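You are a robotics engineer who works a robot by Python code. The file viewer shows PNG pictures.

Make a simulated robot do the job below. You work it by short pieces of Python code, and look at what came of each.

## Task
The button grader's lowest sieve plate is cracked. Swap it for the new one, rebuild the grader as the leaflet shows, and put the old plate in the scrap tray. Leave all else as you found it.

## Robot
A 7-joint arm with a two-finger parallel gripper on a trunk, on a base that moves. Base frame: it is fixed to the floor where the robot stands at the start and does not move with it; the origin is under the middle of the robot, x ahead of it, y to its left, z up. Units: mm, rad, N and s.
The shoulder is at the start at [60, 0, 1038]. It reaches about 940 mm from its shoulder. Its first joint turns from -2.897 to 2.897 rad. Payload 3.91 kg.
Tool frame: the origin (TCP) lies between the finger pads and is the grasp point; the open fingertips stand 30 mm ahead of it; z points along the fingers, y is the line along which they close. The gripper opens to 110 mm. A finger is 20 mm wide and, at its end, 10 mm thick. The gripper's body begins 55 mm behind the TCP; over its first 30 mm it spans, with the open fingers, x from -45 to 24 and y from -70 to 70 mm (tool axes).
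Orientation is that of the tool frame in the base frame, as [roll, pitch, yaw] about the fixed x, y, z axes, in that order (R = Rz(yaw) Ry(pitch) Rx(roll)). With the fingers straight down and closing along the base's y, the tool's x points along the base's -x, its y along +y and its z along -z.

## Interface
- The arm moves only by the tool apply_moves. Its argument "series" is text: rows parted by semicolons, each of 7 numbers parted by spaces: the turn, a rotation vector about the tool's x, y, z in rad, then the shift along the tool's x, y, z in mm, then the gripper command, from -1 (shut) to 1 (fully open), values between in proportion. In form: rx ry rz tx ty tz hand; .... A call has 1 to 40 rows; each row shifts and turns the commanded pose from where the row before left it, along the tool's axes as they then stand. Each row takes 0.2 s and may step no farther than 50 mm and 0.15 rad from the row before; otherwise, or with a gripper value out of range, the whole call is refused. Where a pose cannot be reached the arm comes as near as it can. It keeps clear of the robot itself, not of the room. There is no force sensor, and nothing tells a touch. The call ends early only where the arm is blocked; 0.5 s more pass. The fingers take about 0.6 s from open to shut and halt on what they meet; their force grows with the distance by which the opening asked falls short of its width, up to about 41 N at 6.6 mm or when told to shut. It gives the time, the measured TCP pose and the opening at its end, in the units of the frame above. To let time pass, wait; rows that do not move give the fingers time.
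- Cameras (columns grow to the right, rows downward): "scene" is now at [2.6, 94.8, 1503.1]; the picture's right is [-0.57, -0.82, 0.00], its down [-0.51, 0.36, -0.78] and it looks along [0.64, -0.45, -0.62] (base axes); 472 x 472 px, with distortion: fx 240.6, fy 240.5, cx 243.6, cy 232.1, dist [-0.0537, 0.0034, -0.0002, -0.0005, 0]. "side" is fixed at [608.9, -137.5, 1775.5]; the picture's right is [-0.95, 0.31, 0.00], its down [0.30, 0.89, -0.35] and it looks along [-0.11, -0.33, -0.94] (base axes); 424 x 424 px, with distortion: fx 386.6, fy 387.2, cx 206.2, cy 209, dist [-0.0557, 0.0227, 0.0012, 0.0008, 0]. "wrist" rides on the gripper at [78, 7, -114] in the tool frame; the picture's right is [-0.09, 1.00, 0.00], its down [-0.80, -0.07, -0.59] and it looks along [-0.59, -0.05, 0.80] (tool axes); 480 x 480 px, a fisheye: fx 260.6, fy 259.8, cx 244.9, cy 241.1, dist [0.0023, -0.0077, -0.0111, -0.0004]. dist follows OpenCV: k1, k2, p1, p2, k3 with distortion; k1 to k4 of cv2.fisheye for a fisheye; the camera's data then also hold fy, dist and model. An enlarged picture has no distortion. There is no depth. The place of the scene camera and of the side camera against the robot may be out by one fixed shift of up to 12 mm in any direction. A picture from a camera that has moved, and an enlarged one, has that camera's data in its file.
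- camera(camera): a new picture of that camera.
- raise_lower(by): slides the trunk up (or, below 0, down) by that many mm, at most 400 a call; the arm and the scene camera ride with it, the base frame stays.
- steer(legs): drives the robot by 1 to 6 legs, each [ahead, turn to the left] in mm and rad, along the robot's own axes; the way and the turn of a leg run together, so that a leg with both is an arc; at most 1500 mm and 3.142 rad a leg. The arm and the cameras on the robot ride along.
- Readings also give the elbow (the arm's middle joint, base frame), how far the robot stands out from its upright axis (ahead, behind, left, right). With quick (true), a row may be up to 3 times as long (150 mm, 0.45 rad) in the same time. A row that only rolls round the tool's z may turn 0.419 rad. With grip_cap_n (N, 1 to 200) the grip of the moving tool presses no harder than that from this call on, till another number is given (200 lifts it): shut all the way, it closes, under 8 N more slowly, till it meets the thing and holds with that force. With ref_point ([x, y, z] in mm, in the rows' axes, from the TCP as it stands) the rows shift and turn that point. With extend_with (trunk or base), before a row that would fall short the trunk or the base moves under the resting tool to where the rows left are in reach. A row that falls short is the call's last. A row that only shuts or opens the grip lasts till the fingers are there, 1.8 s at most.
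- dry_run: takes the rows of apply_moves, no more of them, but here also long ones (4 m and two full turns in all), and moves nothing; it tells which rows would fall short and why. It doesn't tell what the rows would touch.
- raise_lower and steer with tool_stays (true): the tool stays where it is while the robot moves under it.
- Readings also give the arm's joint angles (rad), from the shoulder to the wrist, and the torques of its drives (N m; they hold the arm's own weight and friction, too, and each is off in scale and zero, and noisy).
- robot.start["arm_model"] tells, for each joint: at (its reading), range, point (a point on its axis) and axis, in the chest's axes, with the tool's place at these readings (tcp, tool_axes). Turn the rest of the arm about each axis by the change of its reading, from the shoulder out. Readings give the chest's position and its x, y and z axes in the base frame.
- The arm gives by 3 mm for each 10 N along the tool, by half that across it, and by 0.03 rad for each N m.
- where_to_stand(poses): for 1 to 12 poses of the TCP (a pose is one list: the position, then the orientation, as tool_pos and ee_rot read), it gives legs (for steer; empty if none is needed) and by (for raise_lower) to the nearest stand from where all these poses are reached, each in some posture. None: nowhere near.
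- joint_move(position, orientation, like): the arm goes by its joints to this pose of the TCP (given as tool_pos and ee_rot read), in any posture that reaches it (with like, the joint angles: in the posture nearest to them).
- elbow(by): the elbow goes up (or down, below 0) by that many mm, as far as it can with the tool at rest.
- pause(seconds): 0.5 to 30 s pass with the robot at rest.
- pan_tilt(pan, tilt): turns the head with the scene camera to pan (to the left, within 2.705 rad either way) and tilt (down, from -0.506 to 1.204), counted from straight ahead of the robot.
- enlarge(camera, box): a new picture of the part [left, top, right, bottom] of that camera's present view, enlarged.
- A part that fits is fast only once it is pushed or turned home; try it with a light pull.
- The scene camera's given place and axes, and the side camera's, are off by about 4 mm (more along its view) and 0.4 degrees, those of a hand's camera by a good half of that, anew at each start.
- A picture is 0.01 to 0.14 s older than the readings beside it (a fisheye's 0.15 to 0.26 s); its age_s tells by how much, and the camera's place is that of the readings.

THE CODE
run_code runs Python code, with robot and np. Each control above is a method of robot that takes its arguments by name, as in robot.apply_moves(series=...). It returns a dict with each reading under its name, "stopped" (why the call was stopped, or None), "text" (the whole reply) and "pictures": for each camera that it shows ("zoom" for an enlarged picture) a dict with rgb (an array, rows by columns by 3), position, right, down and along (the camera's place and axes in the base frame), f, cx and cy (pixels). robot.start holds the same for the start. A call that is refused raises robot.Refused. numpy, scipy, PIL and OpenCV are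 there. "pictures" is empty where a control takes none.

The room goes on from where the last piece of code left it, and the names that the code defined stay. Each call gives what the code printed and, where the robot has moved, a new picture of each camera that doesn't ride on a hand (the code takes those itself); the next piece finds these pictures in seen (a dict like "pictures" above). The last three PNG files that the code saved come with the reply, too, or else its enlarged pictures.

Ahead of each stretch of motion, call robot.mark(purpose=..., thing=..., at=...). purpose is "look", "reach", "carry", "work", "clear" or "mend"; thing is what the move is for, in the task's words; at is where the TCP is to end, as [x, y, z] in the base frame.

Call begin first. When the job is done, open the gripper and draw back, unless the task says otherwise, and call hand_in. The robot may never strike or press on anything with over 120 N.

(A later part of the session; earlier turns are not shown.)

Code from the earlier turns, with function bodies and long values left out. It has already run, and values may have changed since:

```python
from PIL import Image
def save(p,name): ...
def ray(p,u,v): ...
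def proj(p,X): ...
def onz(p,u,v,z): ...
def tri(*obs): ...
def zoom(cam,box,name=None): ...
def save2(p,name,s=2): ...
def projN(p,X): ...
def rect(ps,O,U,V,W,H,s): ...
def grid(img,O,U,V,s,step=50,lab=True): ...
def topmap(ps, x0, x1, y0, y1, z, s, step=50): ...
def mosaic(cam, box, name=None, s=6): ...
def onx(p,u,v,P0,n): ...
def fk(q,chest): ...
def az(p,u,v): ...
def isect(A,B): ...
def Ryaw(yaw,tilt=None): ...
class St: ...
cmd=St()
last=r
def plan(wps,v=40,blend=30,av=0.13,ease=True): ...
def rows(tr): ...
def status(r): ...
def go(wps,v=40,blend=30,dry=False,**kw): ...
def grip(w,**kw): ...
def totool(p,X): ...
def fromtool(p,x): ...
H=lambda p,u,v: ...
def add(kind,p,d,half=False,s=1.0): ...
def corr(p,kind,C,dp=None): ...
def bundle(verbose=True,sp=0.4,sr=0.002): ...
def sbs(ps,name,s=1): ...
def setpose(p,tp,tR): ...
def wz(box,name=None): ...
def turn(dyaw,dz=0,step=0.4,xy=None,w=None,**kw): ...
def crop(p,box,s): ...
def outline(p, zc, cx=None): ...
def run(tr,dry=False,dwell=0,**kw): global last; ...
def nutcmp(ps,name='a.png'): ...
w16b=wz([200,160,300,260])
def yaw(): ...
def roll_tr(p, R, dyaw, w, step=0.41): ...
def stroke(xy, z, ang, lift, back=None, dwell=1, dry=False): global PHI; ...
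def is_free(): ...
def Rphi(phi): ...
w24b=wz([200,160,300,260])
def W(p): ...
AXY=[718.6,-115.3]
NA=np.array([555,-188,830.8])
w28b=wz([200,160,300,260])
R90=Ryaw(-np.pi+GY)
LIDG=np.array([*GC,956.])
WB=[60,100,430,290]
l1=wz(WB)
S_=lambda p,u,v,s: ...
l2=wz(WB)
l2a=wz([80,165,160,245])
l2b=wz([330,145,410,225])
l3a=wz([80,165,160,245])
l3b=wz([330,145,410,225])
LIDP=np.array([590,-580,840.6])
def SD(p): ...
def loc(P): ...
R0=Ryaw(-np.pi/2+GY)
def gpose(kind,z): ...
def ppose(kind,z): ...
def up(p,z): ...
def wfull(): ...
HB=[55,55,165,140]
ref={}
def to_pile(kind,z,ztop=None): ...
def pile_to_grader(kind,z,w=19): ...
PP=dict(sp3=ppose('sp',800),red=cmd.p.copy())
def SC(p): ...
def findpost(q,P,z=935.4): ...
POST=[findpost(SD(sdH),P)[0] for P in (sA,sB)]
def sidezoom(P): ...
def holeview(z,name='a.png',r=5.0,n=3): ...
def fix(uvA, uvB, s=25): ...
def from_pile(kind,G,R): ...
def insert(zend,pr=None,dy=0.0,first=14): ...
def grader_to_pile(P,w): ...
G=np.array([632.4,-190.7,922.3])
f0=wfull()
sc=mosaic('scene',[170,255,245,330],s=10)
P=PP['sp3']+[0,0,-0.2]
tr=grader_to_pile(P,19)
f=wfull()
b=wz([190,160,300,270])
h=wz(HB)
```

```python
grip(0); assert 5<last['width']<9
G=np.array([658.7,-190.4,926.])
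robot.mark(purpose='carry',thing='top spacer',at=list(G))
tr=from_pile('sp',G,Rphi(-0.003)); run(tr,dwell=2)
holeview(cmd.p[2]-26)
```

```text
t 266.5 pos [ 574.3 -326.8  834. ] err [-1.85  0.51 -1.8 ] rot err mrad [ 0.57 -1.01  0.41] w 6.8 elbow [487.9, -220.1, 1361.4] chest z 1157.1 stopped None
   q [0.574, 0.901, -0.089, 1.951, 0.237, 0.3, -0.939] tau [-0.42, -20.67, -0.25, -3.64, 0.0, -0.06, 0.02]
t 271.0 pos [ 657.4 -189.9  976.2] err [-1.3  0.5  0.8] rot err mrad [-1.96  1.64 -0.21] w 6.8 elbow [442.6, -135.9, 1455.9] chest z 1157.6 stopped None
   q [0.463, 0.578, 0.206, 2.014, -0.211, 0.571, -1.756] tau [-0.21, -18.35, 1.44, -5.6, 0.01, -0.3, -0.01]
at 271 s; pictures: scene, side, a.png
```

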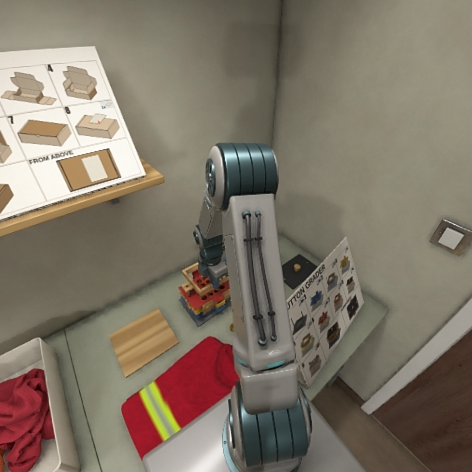

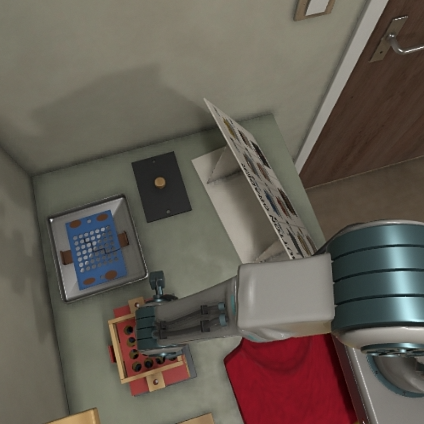

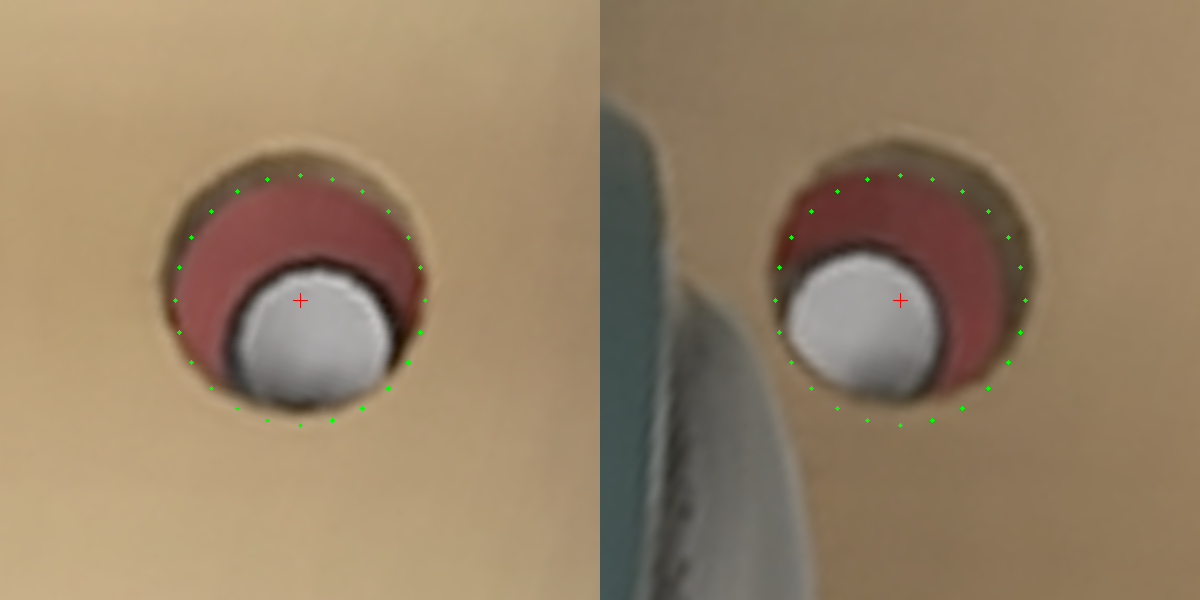

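```python
insert(925.8,fix((294,280),(902,272)),-0.1)
f0=wfull(); sc=mosaic('scene',[170,255,245,330],s=10); sbs([ref['sp3f'],f0],'a.png',1.6); save(sc,'b.png')
```

```text
e [0.96 0.08] dth -0.0020645161290322586
t 272.9 pos [ 656.9 -187.6  925.5] err [-0.84  2.86 -0.3 ] rot err mrad [-1.99  0.46  1.86] w 6.8 elbow [473.0, -144.9, 1429.9] chest z 1157.6 stopped None
   q [0.436, 0.684, 0.171, 2.021, -0.248, 0.457, -1.726] tau [-0.6, -18.14, 1.32, -4.76, 0.01, 0.15, -0.02]
at 273 s; pictures: scene, side, a.png, b.png
```

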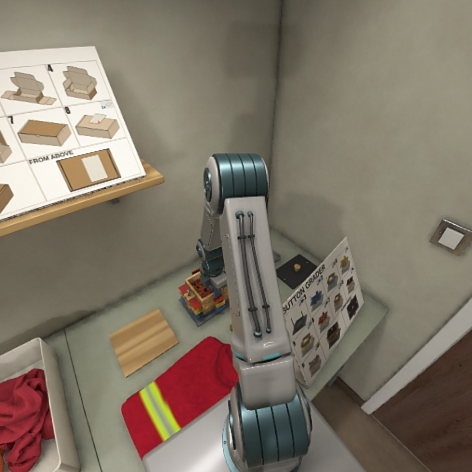

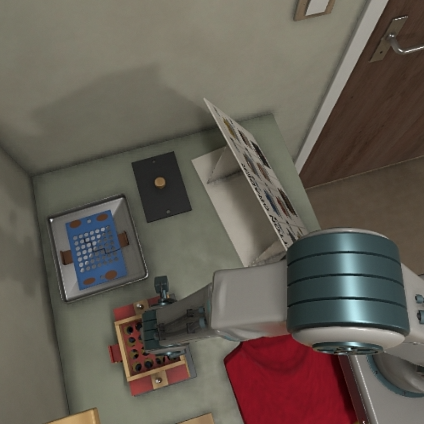

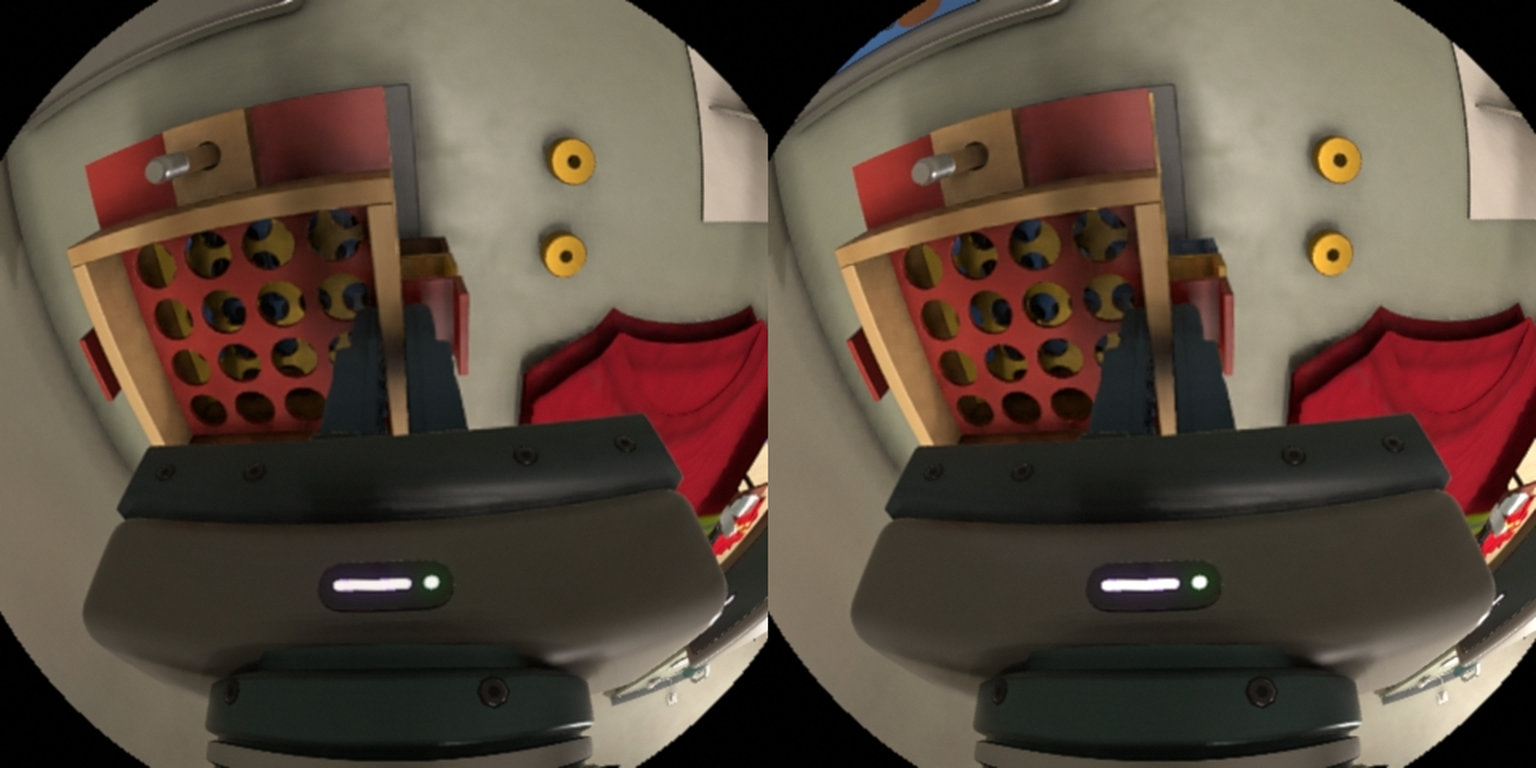

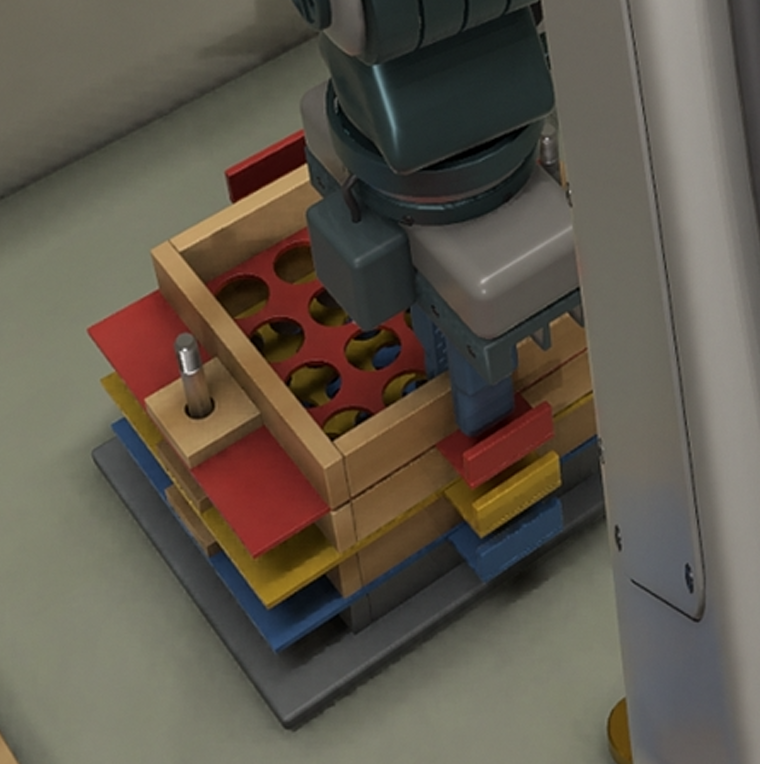

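```python
robot.mark(purpose='clear',thing='top spacer',at=list(up(cmd.p,960)))
grip(18)
robot.mark(purpose='reach',thing='lid',at=list(LIDP))
p=cmd.p.copy(); P=LIDP+[0,0,0.2]
wps=[(up(p,956),None,18,25),([645,-240,975],Rphi(-0.25),24),([592,-565,930],R90,44),(up(P,872),R90),(P,R90,44,14)]
go(wps,v=48,blend=[6,25,45,5],dry=True)
go(wps,v=48,blend=[6,25,45,5],dwell=1)
l6=wz(WB); sbs([l1,l6],'a.png',1.7)
sdJ=mosaic('side',[100,282,205,402],'b.png',s=8)
print(POST,[findpost(SD(sdJ),P_)[0] for P_ in POST])
```

```text
t 273.5 pos [ 657.  -187.5  925.4] err [-0.74  2.96 -0.4 ] rot err mrad [-1.96  1.64  1.86] w 17.7 elbow [473.0, -144.9, 1429.9] chest z 1157.6 stopped None
   q [0.435, 0.684, 0.171, 2.019, -0.25, 0.457, -1.726] tau [-0.07, -18.67, 1.55, -4.95, 0.03, -0.13, 0.0]
19 rows; every row is in reach
t 277.9 pos [ 590.2 -577.2  842. ] err [0.2 2.8 1.2] rot err mrad [-0.59  0.01  0.41] w 44.0 elbow [454.5, -317.6, 1239.6] chest z 1158.0 stopped None
   q [0.836, 1.253, -0.168, 1.026, 0.208, 0.878, -1.098] tau [-0.37, -27.35, -0.58, -6.99, -0.02, -0.24, -0.02]
[array([ 717.54, -115.2 ,  935.4 ]), array([ 714.2 , -269.67,  935.4 ])] [array([ 717.54, -115.19,  935.4 ]), array([ 714.16, -269.65,  935.4 ])]
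at 278 s; pictures: scene, side, a.png, b.png
```

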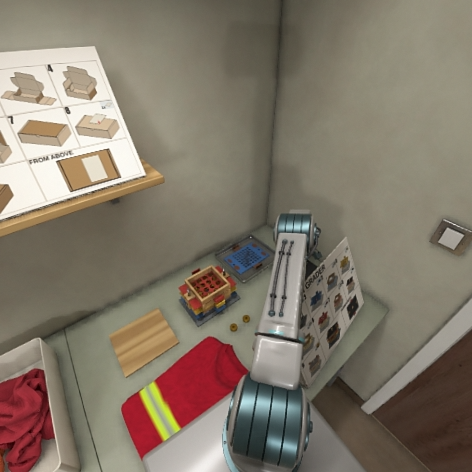

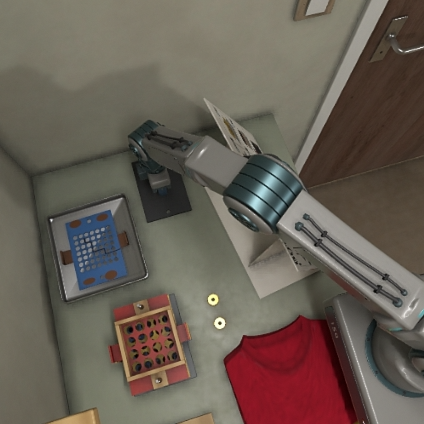

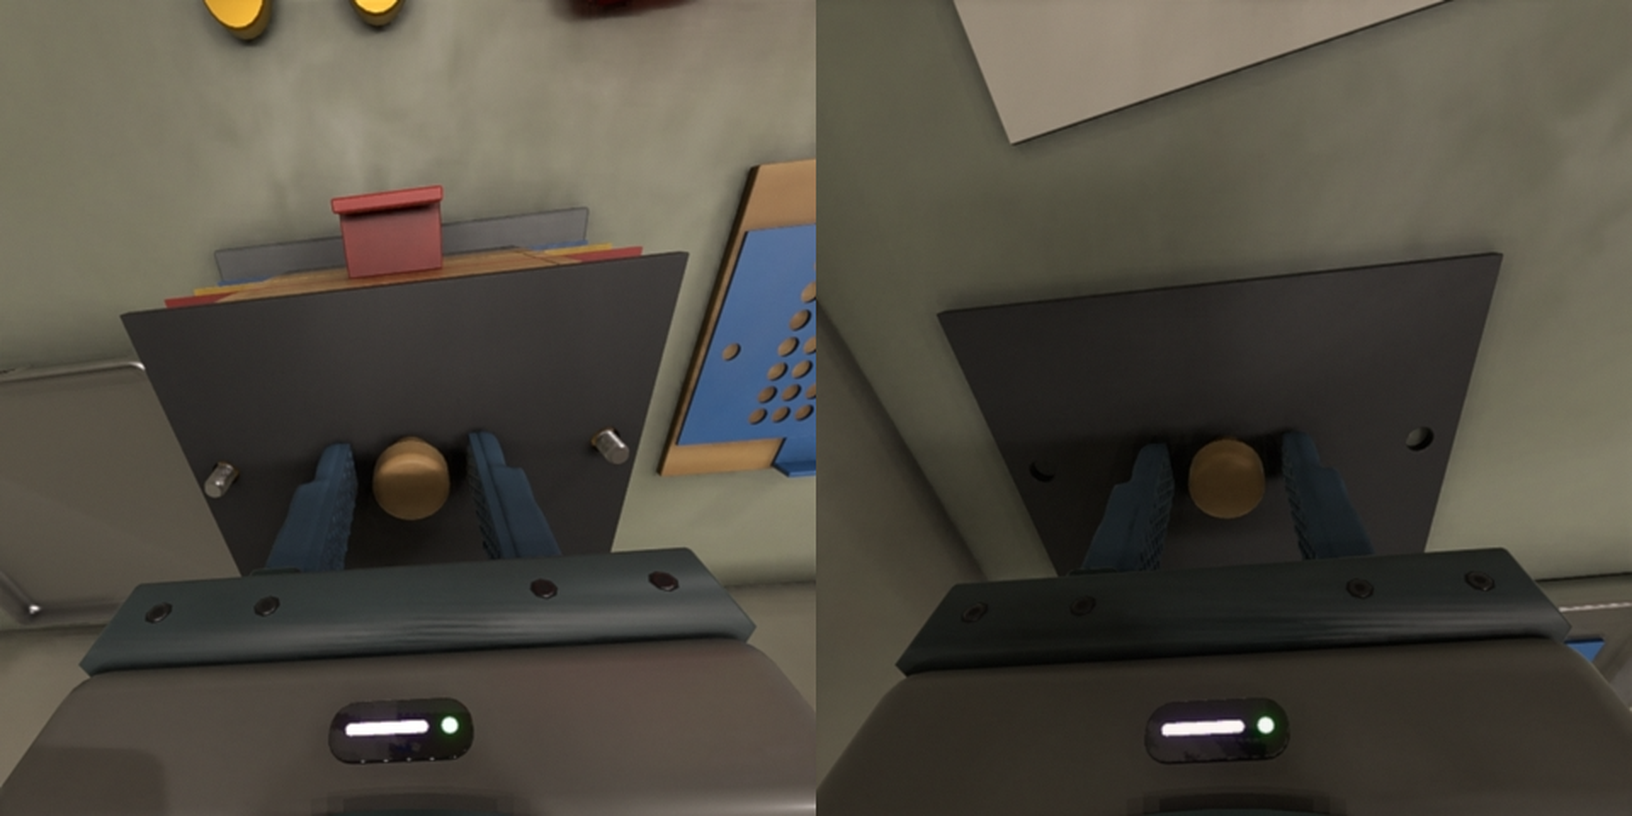

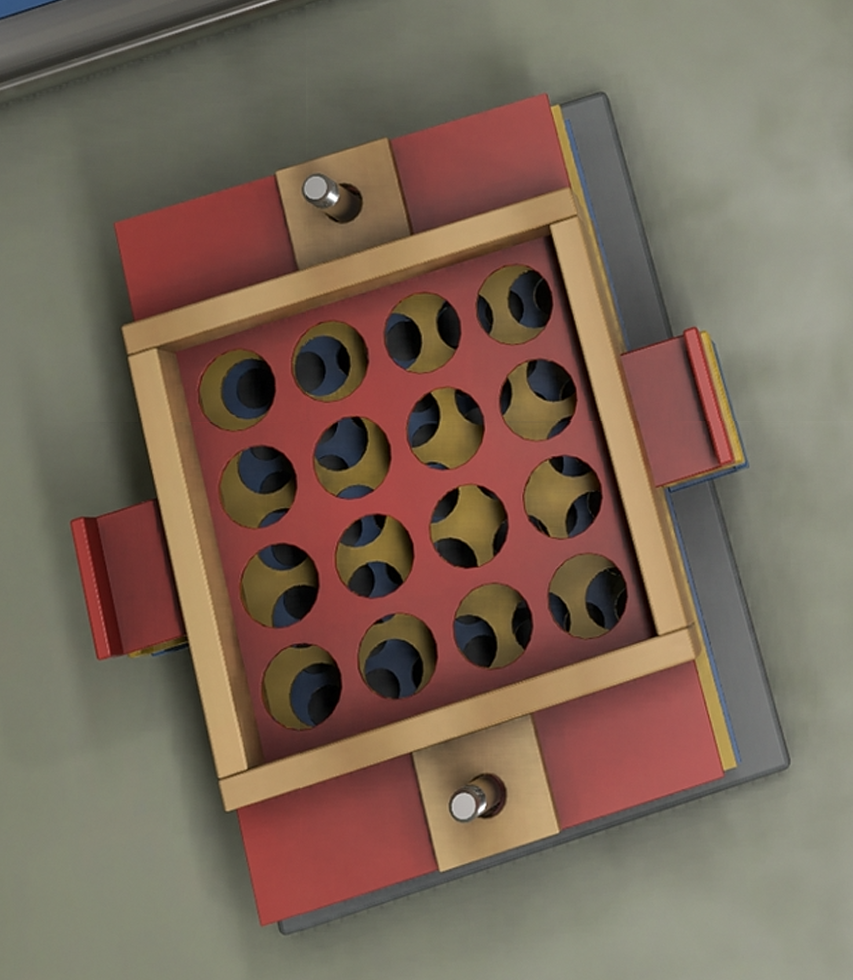

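```python
grip(0); assert 24<last['width']<29
robot.mark(purpose='carry',thing='lid',at=list(LIDG))
p=cmd.p.copy(); G=LIDG.copy()
wps=[(up(p,858),R90,0,12),(up(p,945),R90),([675,-410,993],R90),(up(G,991),R90),(up(G,980),R90,0,8)]
go(wps,v=42,blend=[4,55,70,6],dry=True)
go(wps,v=42,blend=[4,55,70,6],dwell=2)
holeview(945); l7=wz(WB); l7a=wz([80,165,160,245]); l7b=wz([330,145,410,225]); sbs([l3a,l7a,l3b,l7b],'b.png',1)
```

```text
t 278.4 pos [ 590.2 -577.4  842. ] err [0.2 2.6 1.2] rot err mrad [-0.59  0.01  0.41] w 26.8 elbow [454.5, -317.6, 1239.6] chest z 1158.0 stopped None
   q [0.836, 1.253, -0.168, 1.026, 0.208, 0.878, -1.098] tau [-0.26, -27.14, -0.67, -7.26, 0.01, -0.23, -0.02]
17 rows; every row is in reach
t 282.3 pos [ 714.5 -190.6  980.2] err [-1.8  1.9  0.2] rot err mrad [-0.54  2.01  0.41] w 26.8 elbow [493.2, -74.0, 1437.2] chest z 1157.5 stopped None
   q [0.113, 0.663, -0.19, 1.82, 0.187, 0.677, -0.487] tau [-0.15, -20.77, -0.53, -6.34, 0.03, -0.15, -0.05]
at 282 s; pictures: scene, side, a.png, b.png
```

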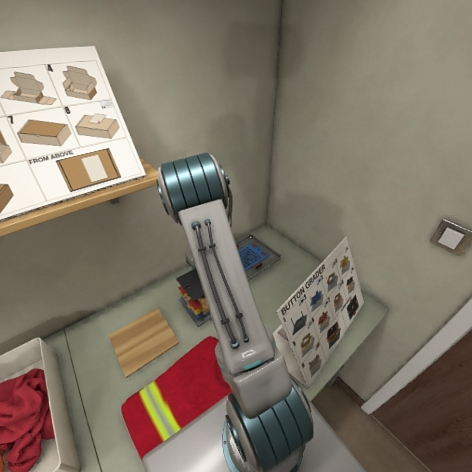

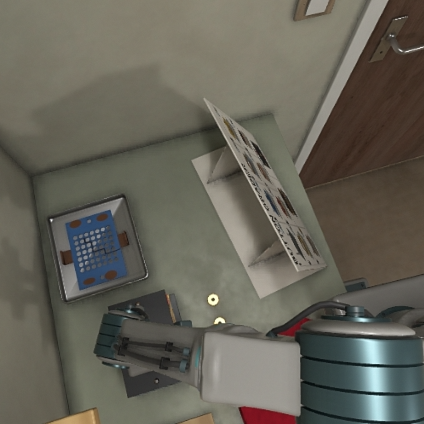

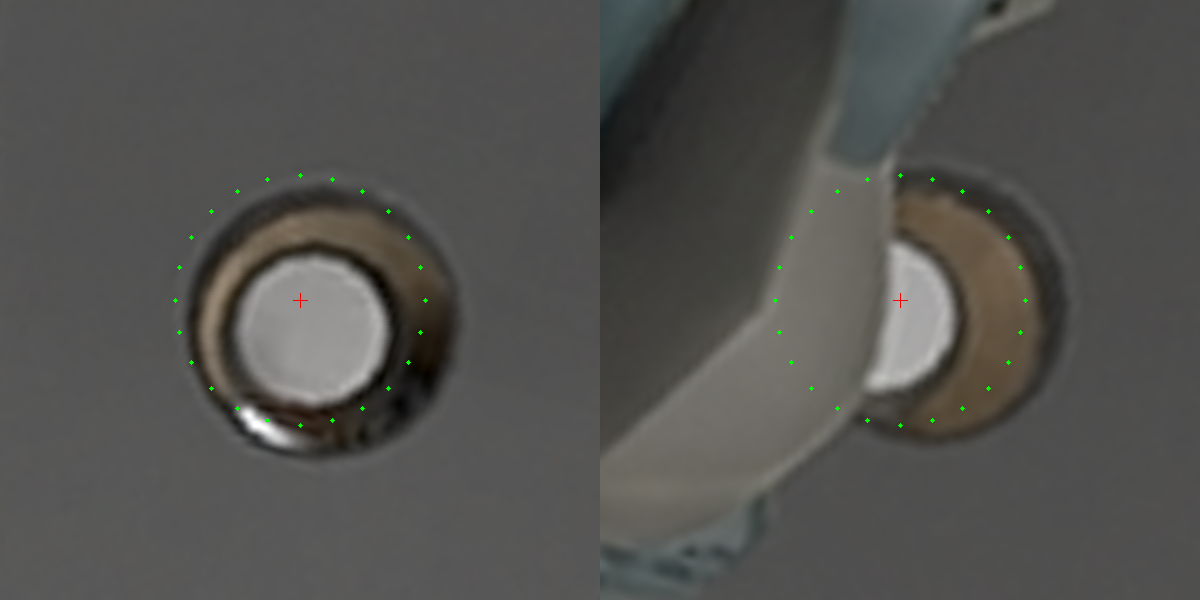

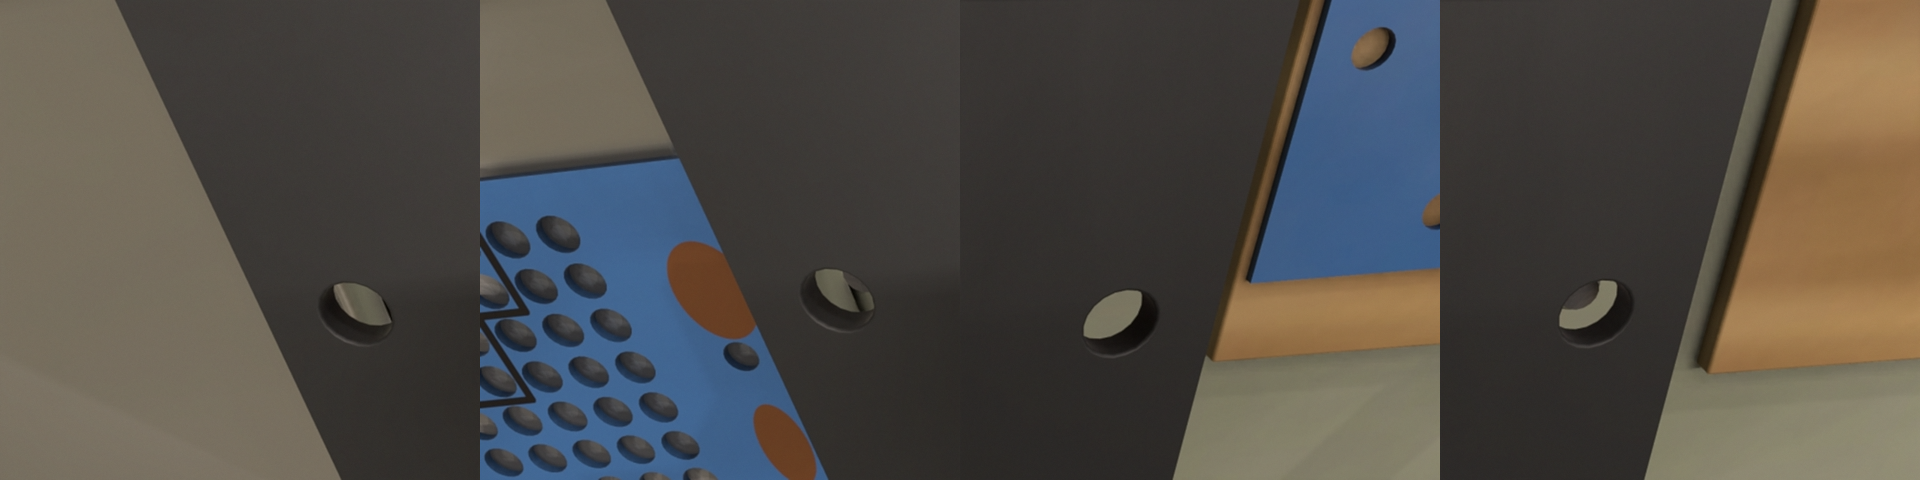

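```python
p,R=fix((324,323),(927,305)); G=up(p,956.3)
go([(up(p,p[2]-2.5),R,0,3),(G,R,0,5)],v=8,blend=0,dwell=1)
l8=wz(WB); l8a=wz([80,165,160,245]); l8b=wz([330,145,410,225]); sbs([l2a,l8a,l2b,l8b],'b.png',1); sbs([l2,l8],'a.png',1.6)
```

```text
e [-0.56 -1.02] dth -0.00464516129032258
t 283.9 pos [ 715.6 -190.7  957.5] err [-1.26  0.78  1.2 ] rot err mrad [-0.59  0.02  5.05] w 26.8 elbow [508.0, -78.1, 1423.2] chest z 1157.6 stopped None
   q [0.12, 0.707, -0.178, 1.82, 0.197, 0.632, -0.489] tau [-0.04, -18.42, -0.4, -5.67, -0.07, -0.27, -0.08]
at 284 s; pictures: scene, side, b.png, a.png
```

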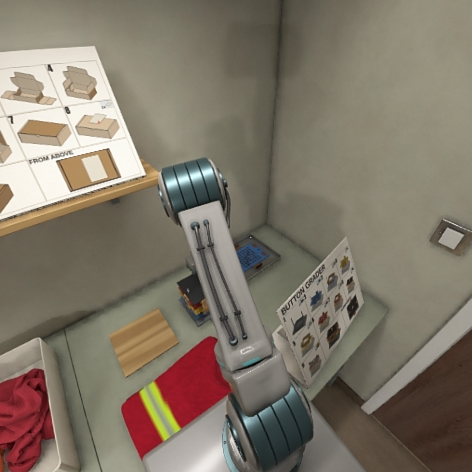

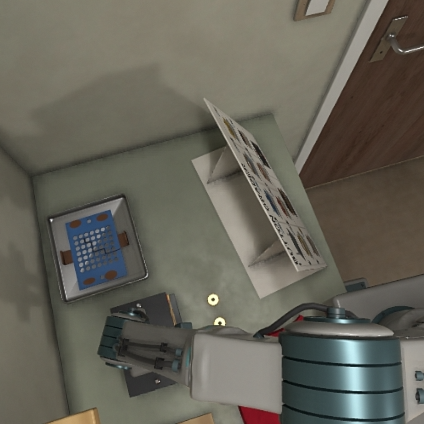

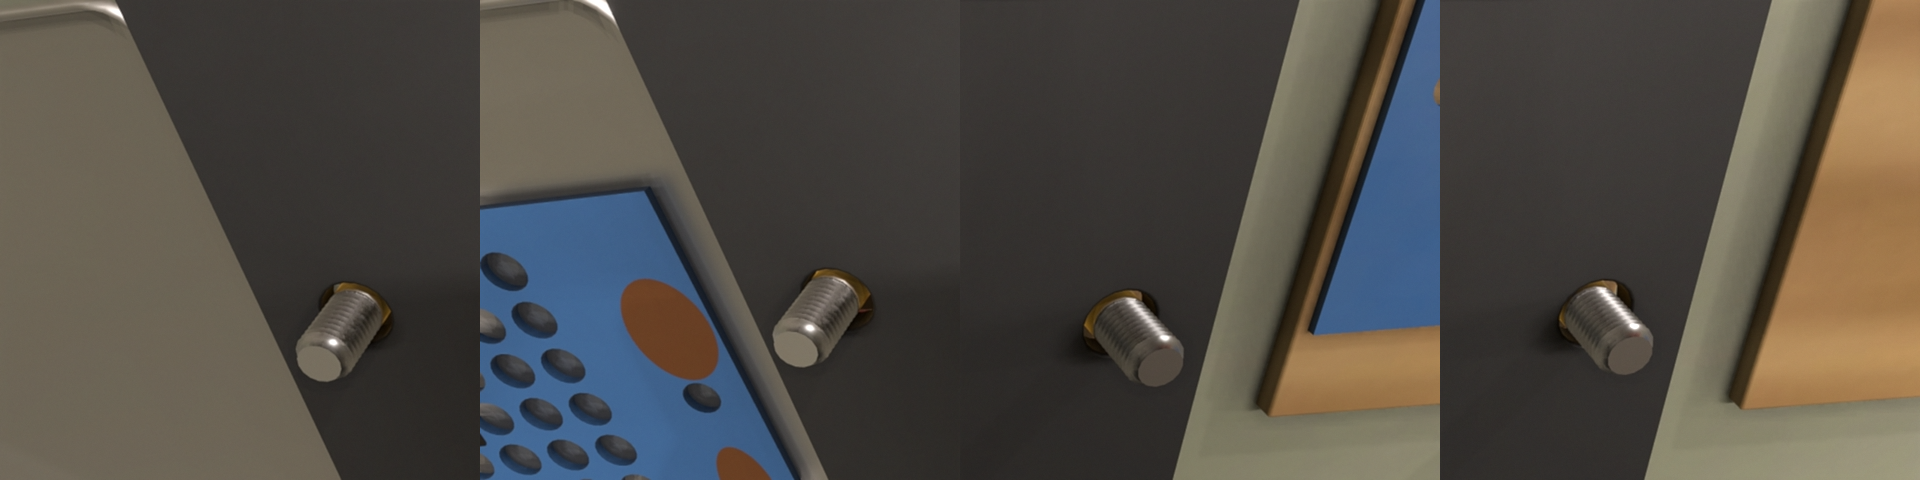

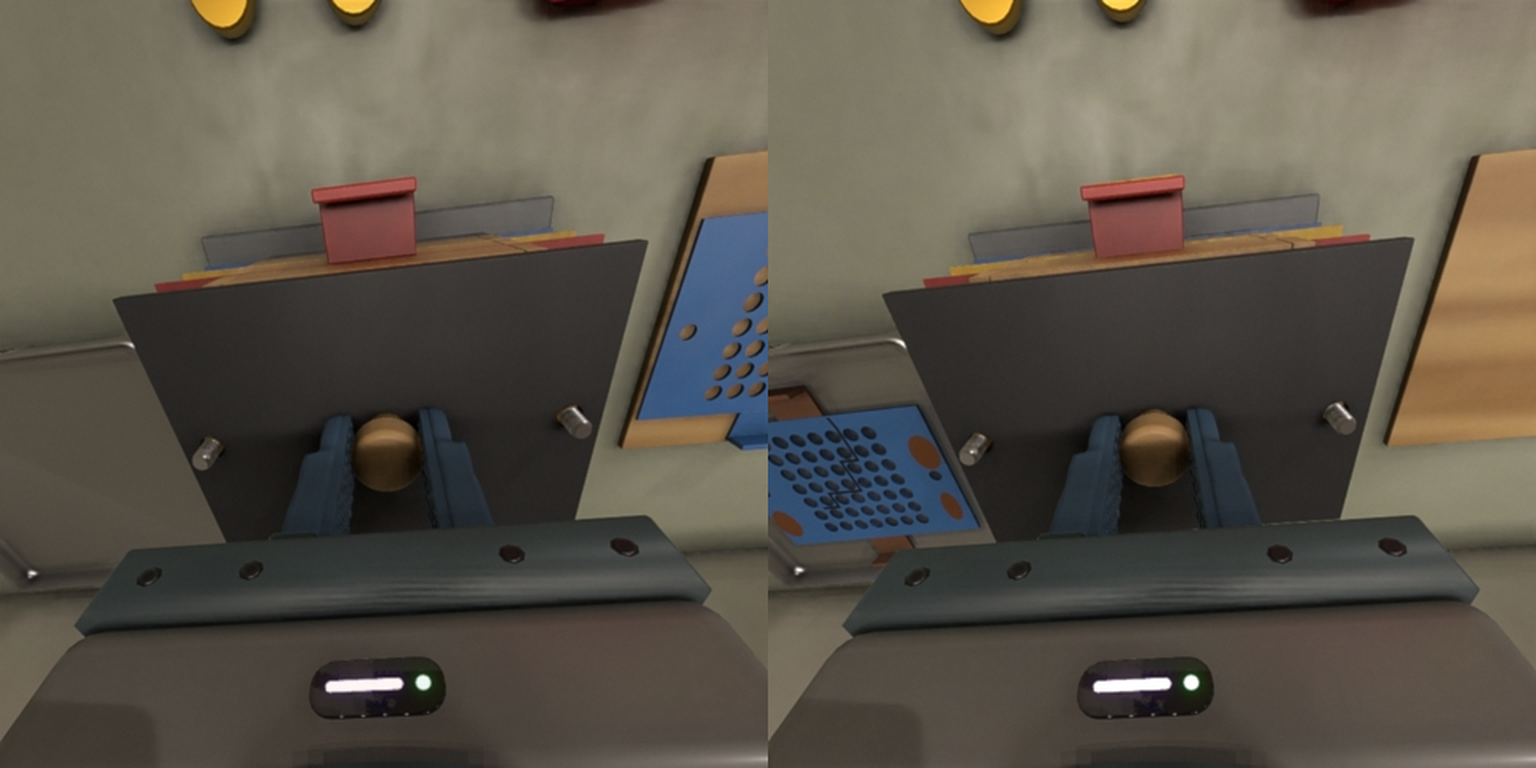

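```python
def nutoff(p,uv,s=1.0,ztool=18.8):
    o,d=ray(W(p),*S_(p,*uv,s)[1:]); o=totool(p,o); d=p['tR'].inv().apply(d); return o+d*(ztool-o[2])/d[2]
print('B parked',nutoff(w24b,(1060-720,400),1.5),'A parked',nutoff(w28b,(1056-720,428),1.5))
oA=nutoff(w28b,(1056-720,428),1.5); oB=nutoff(w24b,(1060-720,400),1.5)
robot.mark(purpose='clear',thing='lid',at=list(up(cmd.p,990)))
grip(42)
PA=NA+R90.apply([oA[0],oA[1],0]); PA[2]=831.2
robot.mark(purpose='reach',thing='left nut',at=list(PA))
p=cmd.p.copy()
wps=[(up(p,988),R90,42,25),(up(PA,985)+[8,0,0],R90,38),(up(PA,860),R90,36),(PA,R90,36,12)]
go(wps,v=46,blend=[12,60,5],dwell=1)
k1=wz([200,160,300,260]); save2(k1,'a.png')
```

```text
B parked [ 0.57  0.43 18.8 ] A parked [-2.18 -0.14 18.8 ]
t 284.5 pos [ 716.6 -189.7  955.4] err [-0.26  1.78 -0.9 ] rot err mrad [-0.59  0.02  5.05] w 41.8 elbow [509.3, -81.4, 1426.3] chest z 1157.5 stopped None
   q [0.12, 0.709, -0.176, 1.82, 0.197, 0.63, -0.49] tau [-0.43, -20.2, -0.39, -5.56, 0.0, -0.21, 0.0]
t 287.3 pos [ 556.4 -186.7  830.6] err [-0.77  1.5  -0.6 ] rot err mrad [ 0.49 -4.01  0.41] w 35.7 elbow [509.3, -158.8, 1384.0] chest z 1157.5 stopped None
   q [0.391, 0.836, -0.01, 2.262, 0.234, 0.042, -0.707] tau [-0.14, -17.96, 0.76, -2.0, -0.02, -0.21, 0.0]
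at 287 s; pictures: scene, side, a.png
```

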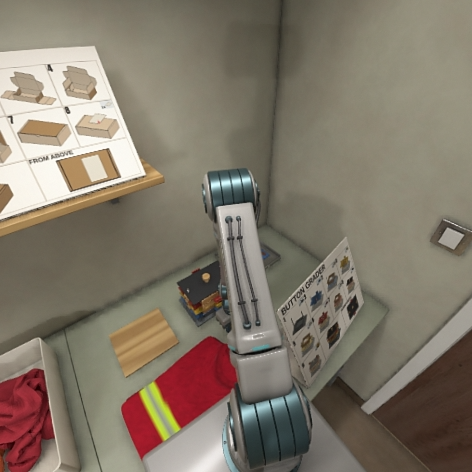

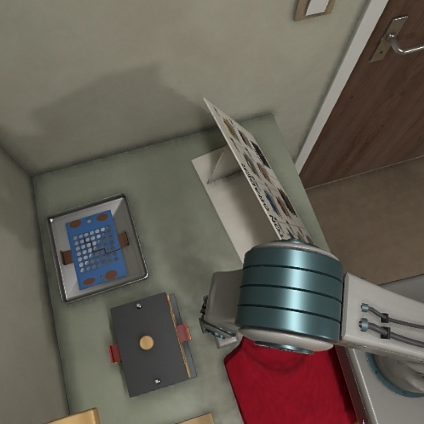

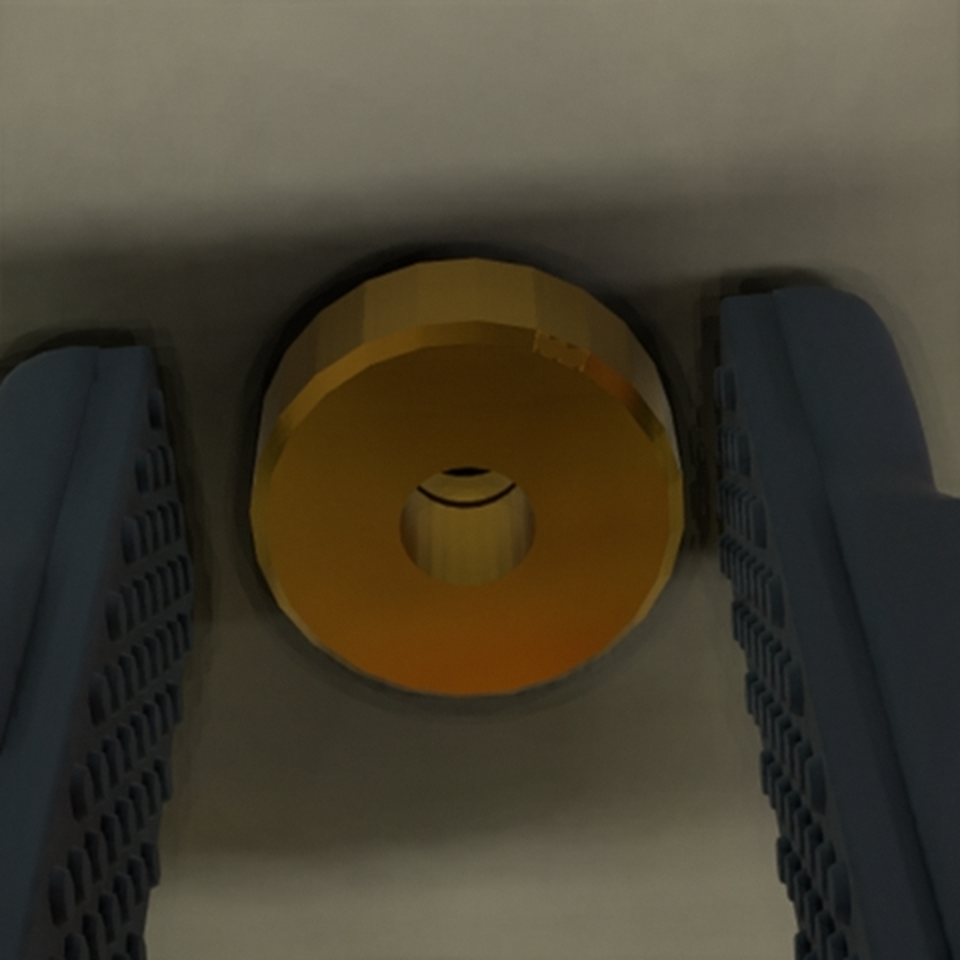

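```python
o=nutoff(k1,(468,527),2,19.2); print(o)
p=cmd.p+R90.apply([o[0]*0.8,o[1]*0.8,0])
run([(p,R90,31),(p,R90,0)]); assert 23<last['width']<28
k2=wz([200,160,300,260])
robot.mark(purpose='carry',thing='left nut',at=[*AXY,960])
PHI=1.6
wps=[(up(p,855),R90,0,20),(up(p,965)+[5,5,0],Rphi(-0.6)),([*AXY,1012],Rphi(PHI-0.12)),([*AXY,1000],Rphi(PHI),0,12)]
go(wps,v=45,blend=[8,50,6],dry=True)
go(wps,v=45,blend=[8,50,6],dwell=2)
k3=wz([195,130,305,240]); sbs([k2,k3],'a.png',1.8)
```

```text
[ 0.73  1.38 19.2 ]
t 288.0 pos [ 556.1 -185.6  830.4] err [-0.51  1.48 -0.8 ] rot err mrad [ 0.49 -4.01  0.41] w 25.1 elbow [510.7, -158.7, 1386.0] chest z 1157.5 stopped None
   q [0.389, 0.836, -0.01, 2.265, 0.236, 0.038, -0.705] tau [-0.21, -17.96, 0.48, -1.72, 0.01, -0.1, -0.02]
31 rows; every row is in reach
t 294.7 pos [ 716.4 -113.9  999.2] err [-2.2  1.4 -0.8] rot err mrad [-1.65  5.98  0.8 ] w 25.1 elbow [453.0, -172.6, 1429.3] chest z 1157.6 stopped None
   q [0.627, 0.696, 0.689, 1.885, -0.613, 0.789, -2.85] tau [-0.28, -18.33, 4.65, -5.73, 0.04, -0.2, -0.01]
at 295 s; pictures: scene, side, a.png
```

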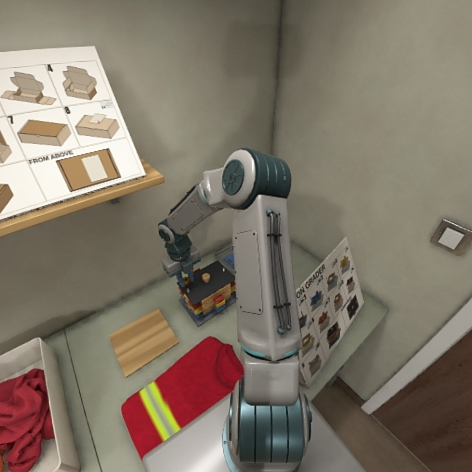

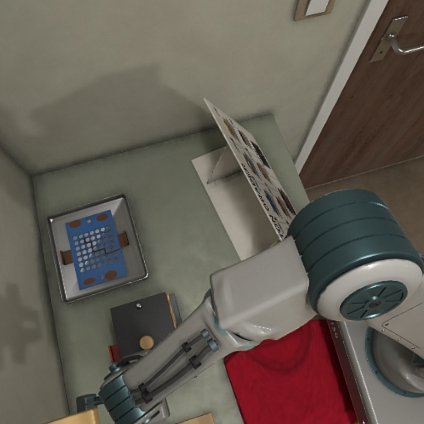

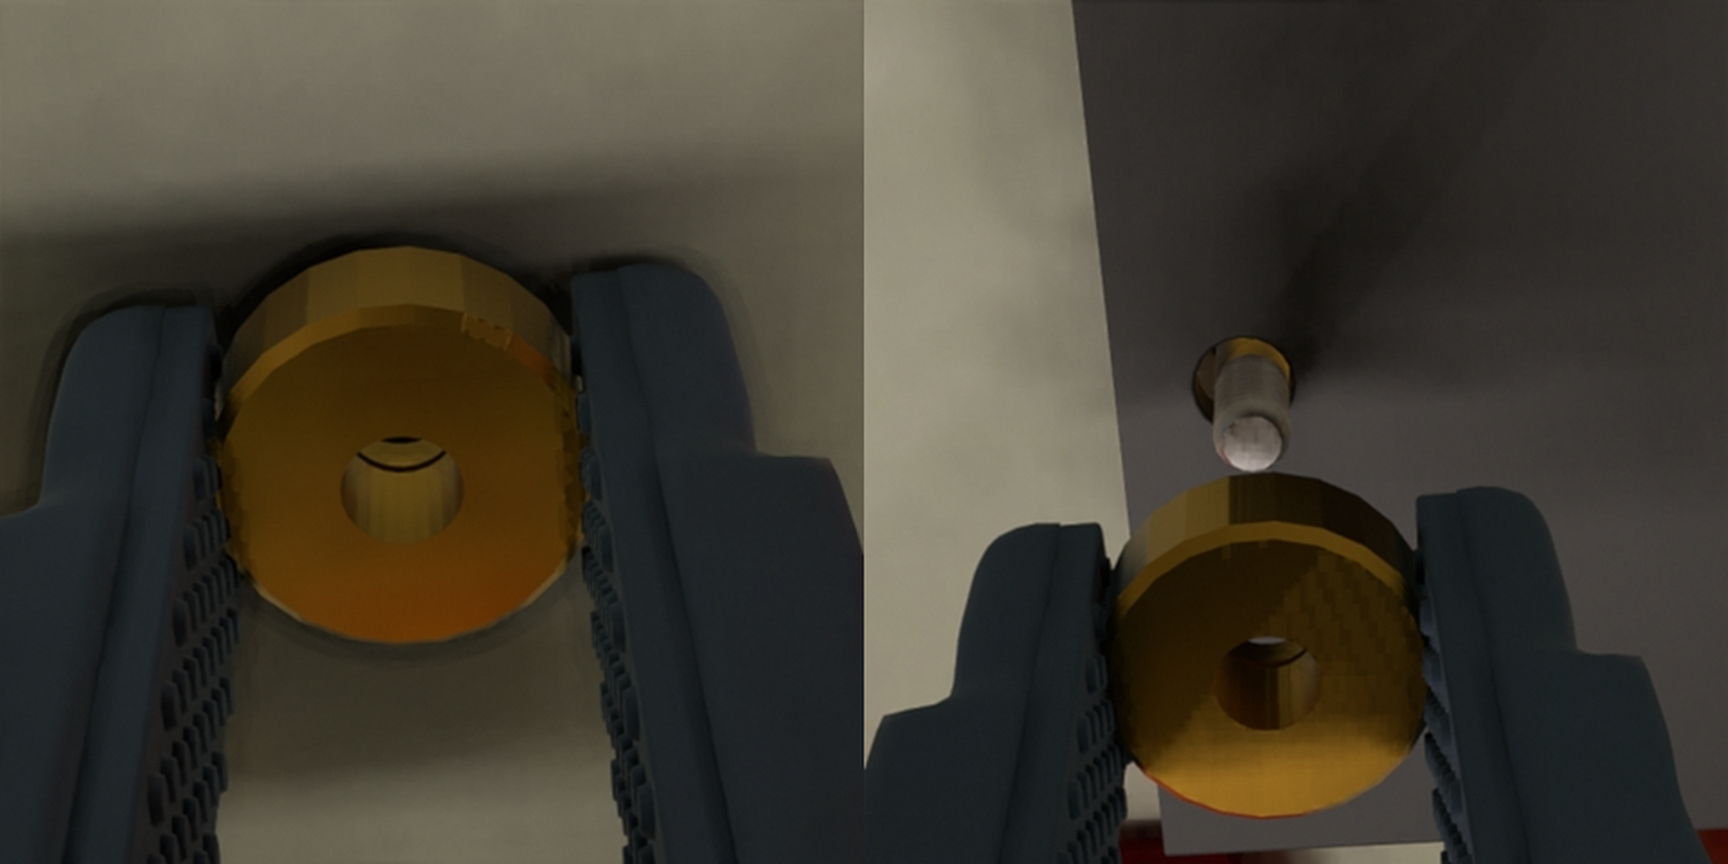

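```python
import inspect
print(cmd.p, cmd.w, PHI)
print({k:v for k,v in last.items() if k not in ('pictures','text')})
print(totool(k3,onz(*S_(W(k3),388,443,1.8),935.4)), nutoff(k3,(404,682),1.8,19.2))
```

```text
[ 718.6 -115.3 1000. ] 0.0 1.6
{'stopped': None, 'time_s': 294.7, 'tool_pos': [716.4, -113.9, 999.2], 'ee_rot': [3.14, 0.006, 0.01], 'width': 25.1, 'joint angles': [0.627, 0.696, 0.689, 1.885, -0.613, 0.789, -2.85], 'joint torques': [-0.28, -18.33, 4.65, -5.73, 0.04, -0.2, -0.01], 'elbow': [453.0, -172.6, 1429.3], "joints allow a turn about the tool's z of": [6.283, -0.524], 'trunk travel left (down, up)': [-602.0, 8.0], 'robot x, y, heading': [181.5, -10.3, -0.1], 'stands out': [648.0, 250.0, 258.0, 258.0], 'chest position': [179.0, -9.3, 1157.6], 'chest axes': [[0.9951, -0.099, -0.0001], [0.099, 0.9951, 0.0], [0.0001, 0.0, 1.0]], 'head pan, tilt': [-0.609, 0.67]}
[ 1.06 -1.24 64.6 ] [-0.23 -0.07 19.2 ]
at 295 s; pictures: none, as the robot has not moved
```

```python
robot.mark(purpose='carry',thing='left nut',at=[718.6,-115.3,960])
go([([718.6,-115.3,971],cmd.R,0)],v=15,dwell=2)
k4=wz([195,130,305,240]); 
print(k4['rgb'].shape)
k4b=wz([200,160,300,260])
sbs([k4,k4b],'a.png',1.6)
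```

```text
t 295.9 pos [ 717.7 -113.5  971.6] err [-0.9  1.8  0.6] rot err mrad [-1.65  5.98  0.8 ] w 25.1 elbow [467.0, -178.5, 1416.5] chest z 1157.6 stopped None
   q [0.597, 0.744, 0.648, 1.892, -0.656, 0.737, -2.815] tau [0.12, -19.21, 4.72, -5.33, 0.09, -0.15, -0.01]
(480, 480, 3)
at 296 s; pictures: scene, side, a.png
```

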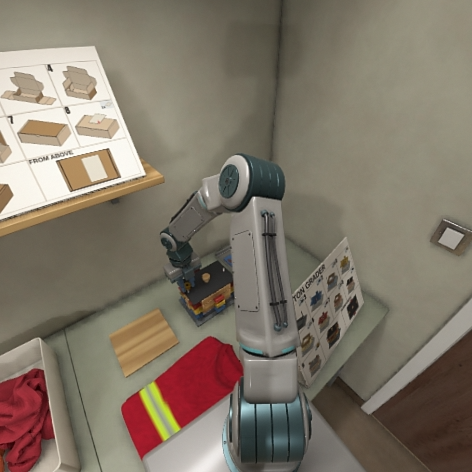

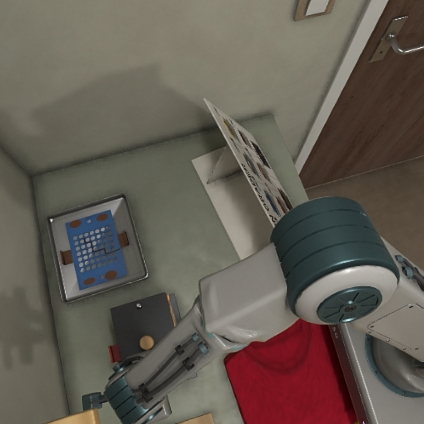

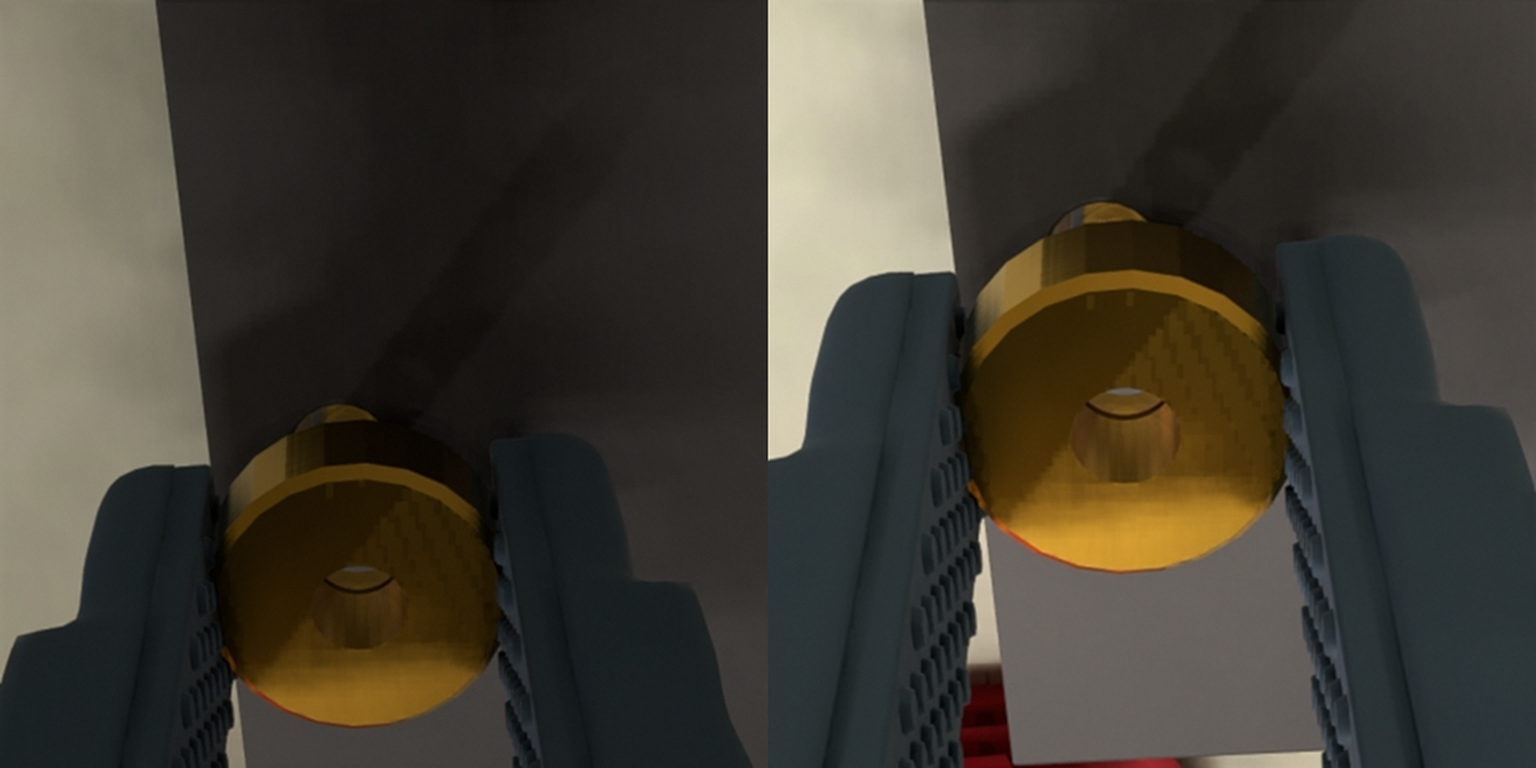

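```python
print(totool(k4b,onz(*S_(W(k4b),1102-768,201,1.6),921)), totool(k4b,onz(*S_(W(k4b),1049-768,236,1.6),921)), totool(k4b,onz(*S_(W(k4b),1150-768,224,1.6),921)))
print(nutoff(k4b,(1125-768,435),1.6,19.2))
k5=wz([225,175,265,215]); 
im=(255*(k5['rgb']/255.)**0.6).astype(np.uint8); save(dict(rgb=np.array(Image.fromarray(im).resize((960,960),Image.BICUBIC))),'a.png')
```

```text
[ 6.33 -1.42 50.  ] [ 3.32 -6.63 50.  ] [ 3.68  2.78 50.  ]
[-0.39 -0.11 19.2 ]
at 296 s; pictures: a.png
```

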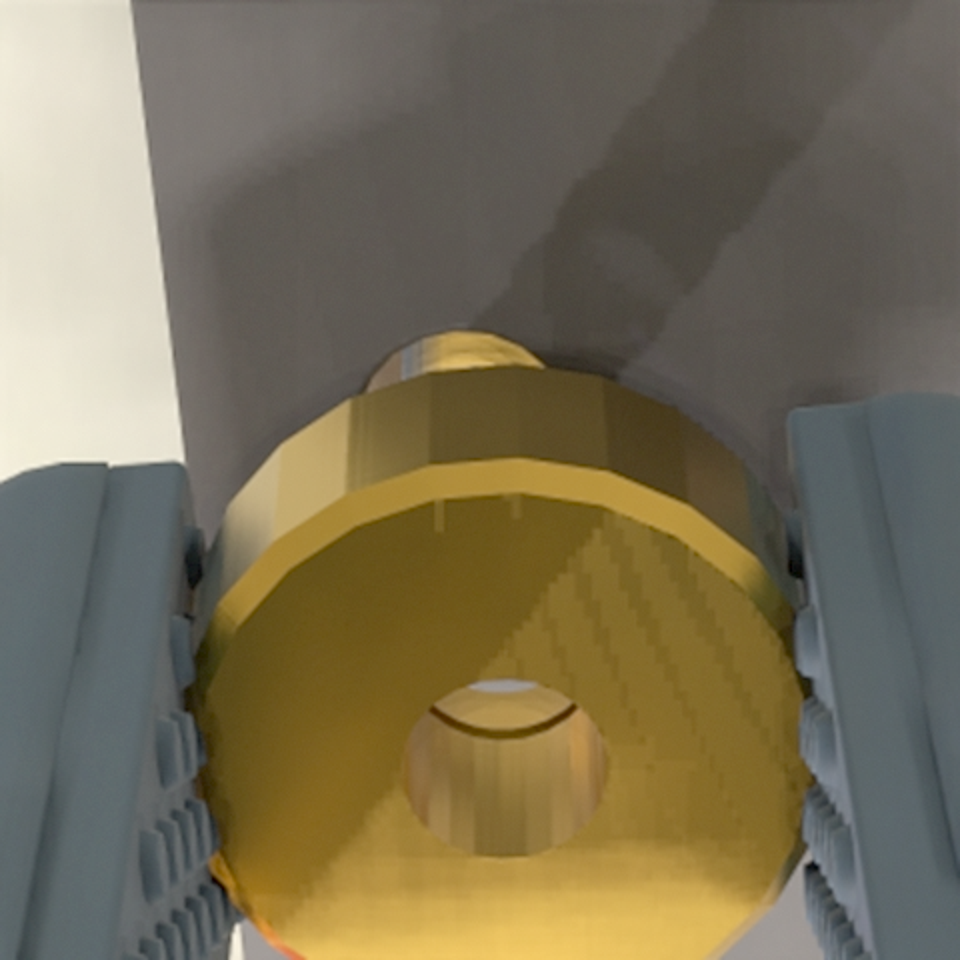

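```python
go([([719.7,-114.2,967.5],cmd.R,0,4),([719.7,-114.2,960],cmd.R,0,4)],v=4,blend=1,dwell=2)
k6=wz([200,160,300,260]); nutcmp([k6,w16b])
```

```text
t 296.9 pos [ 716.9 -112.1  959.6] err [-2.8  2.1 -0.4] rot err mrad [-1.65  6.99 -2.2 ] w 25.1 elbow [474.3, -177.6, 1411.0] chest z 1157.6 stopped None
   q [0.579, 0.764, 0.632, 1.89, -0.674, 0.719, -2.8] tau [-1.02, -19.1, 5.53, -6.07, 0.15, -0.67, -0.05]
at 297 s; pictures: scene, side, a.png
```

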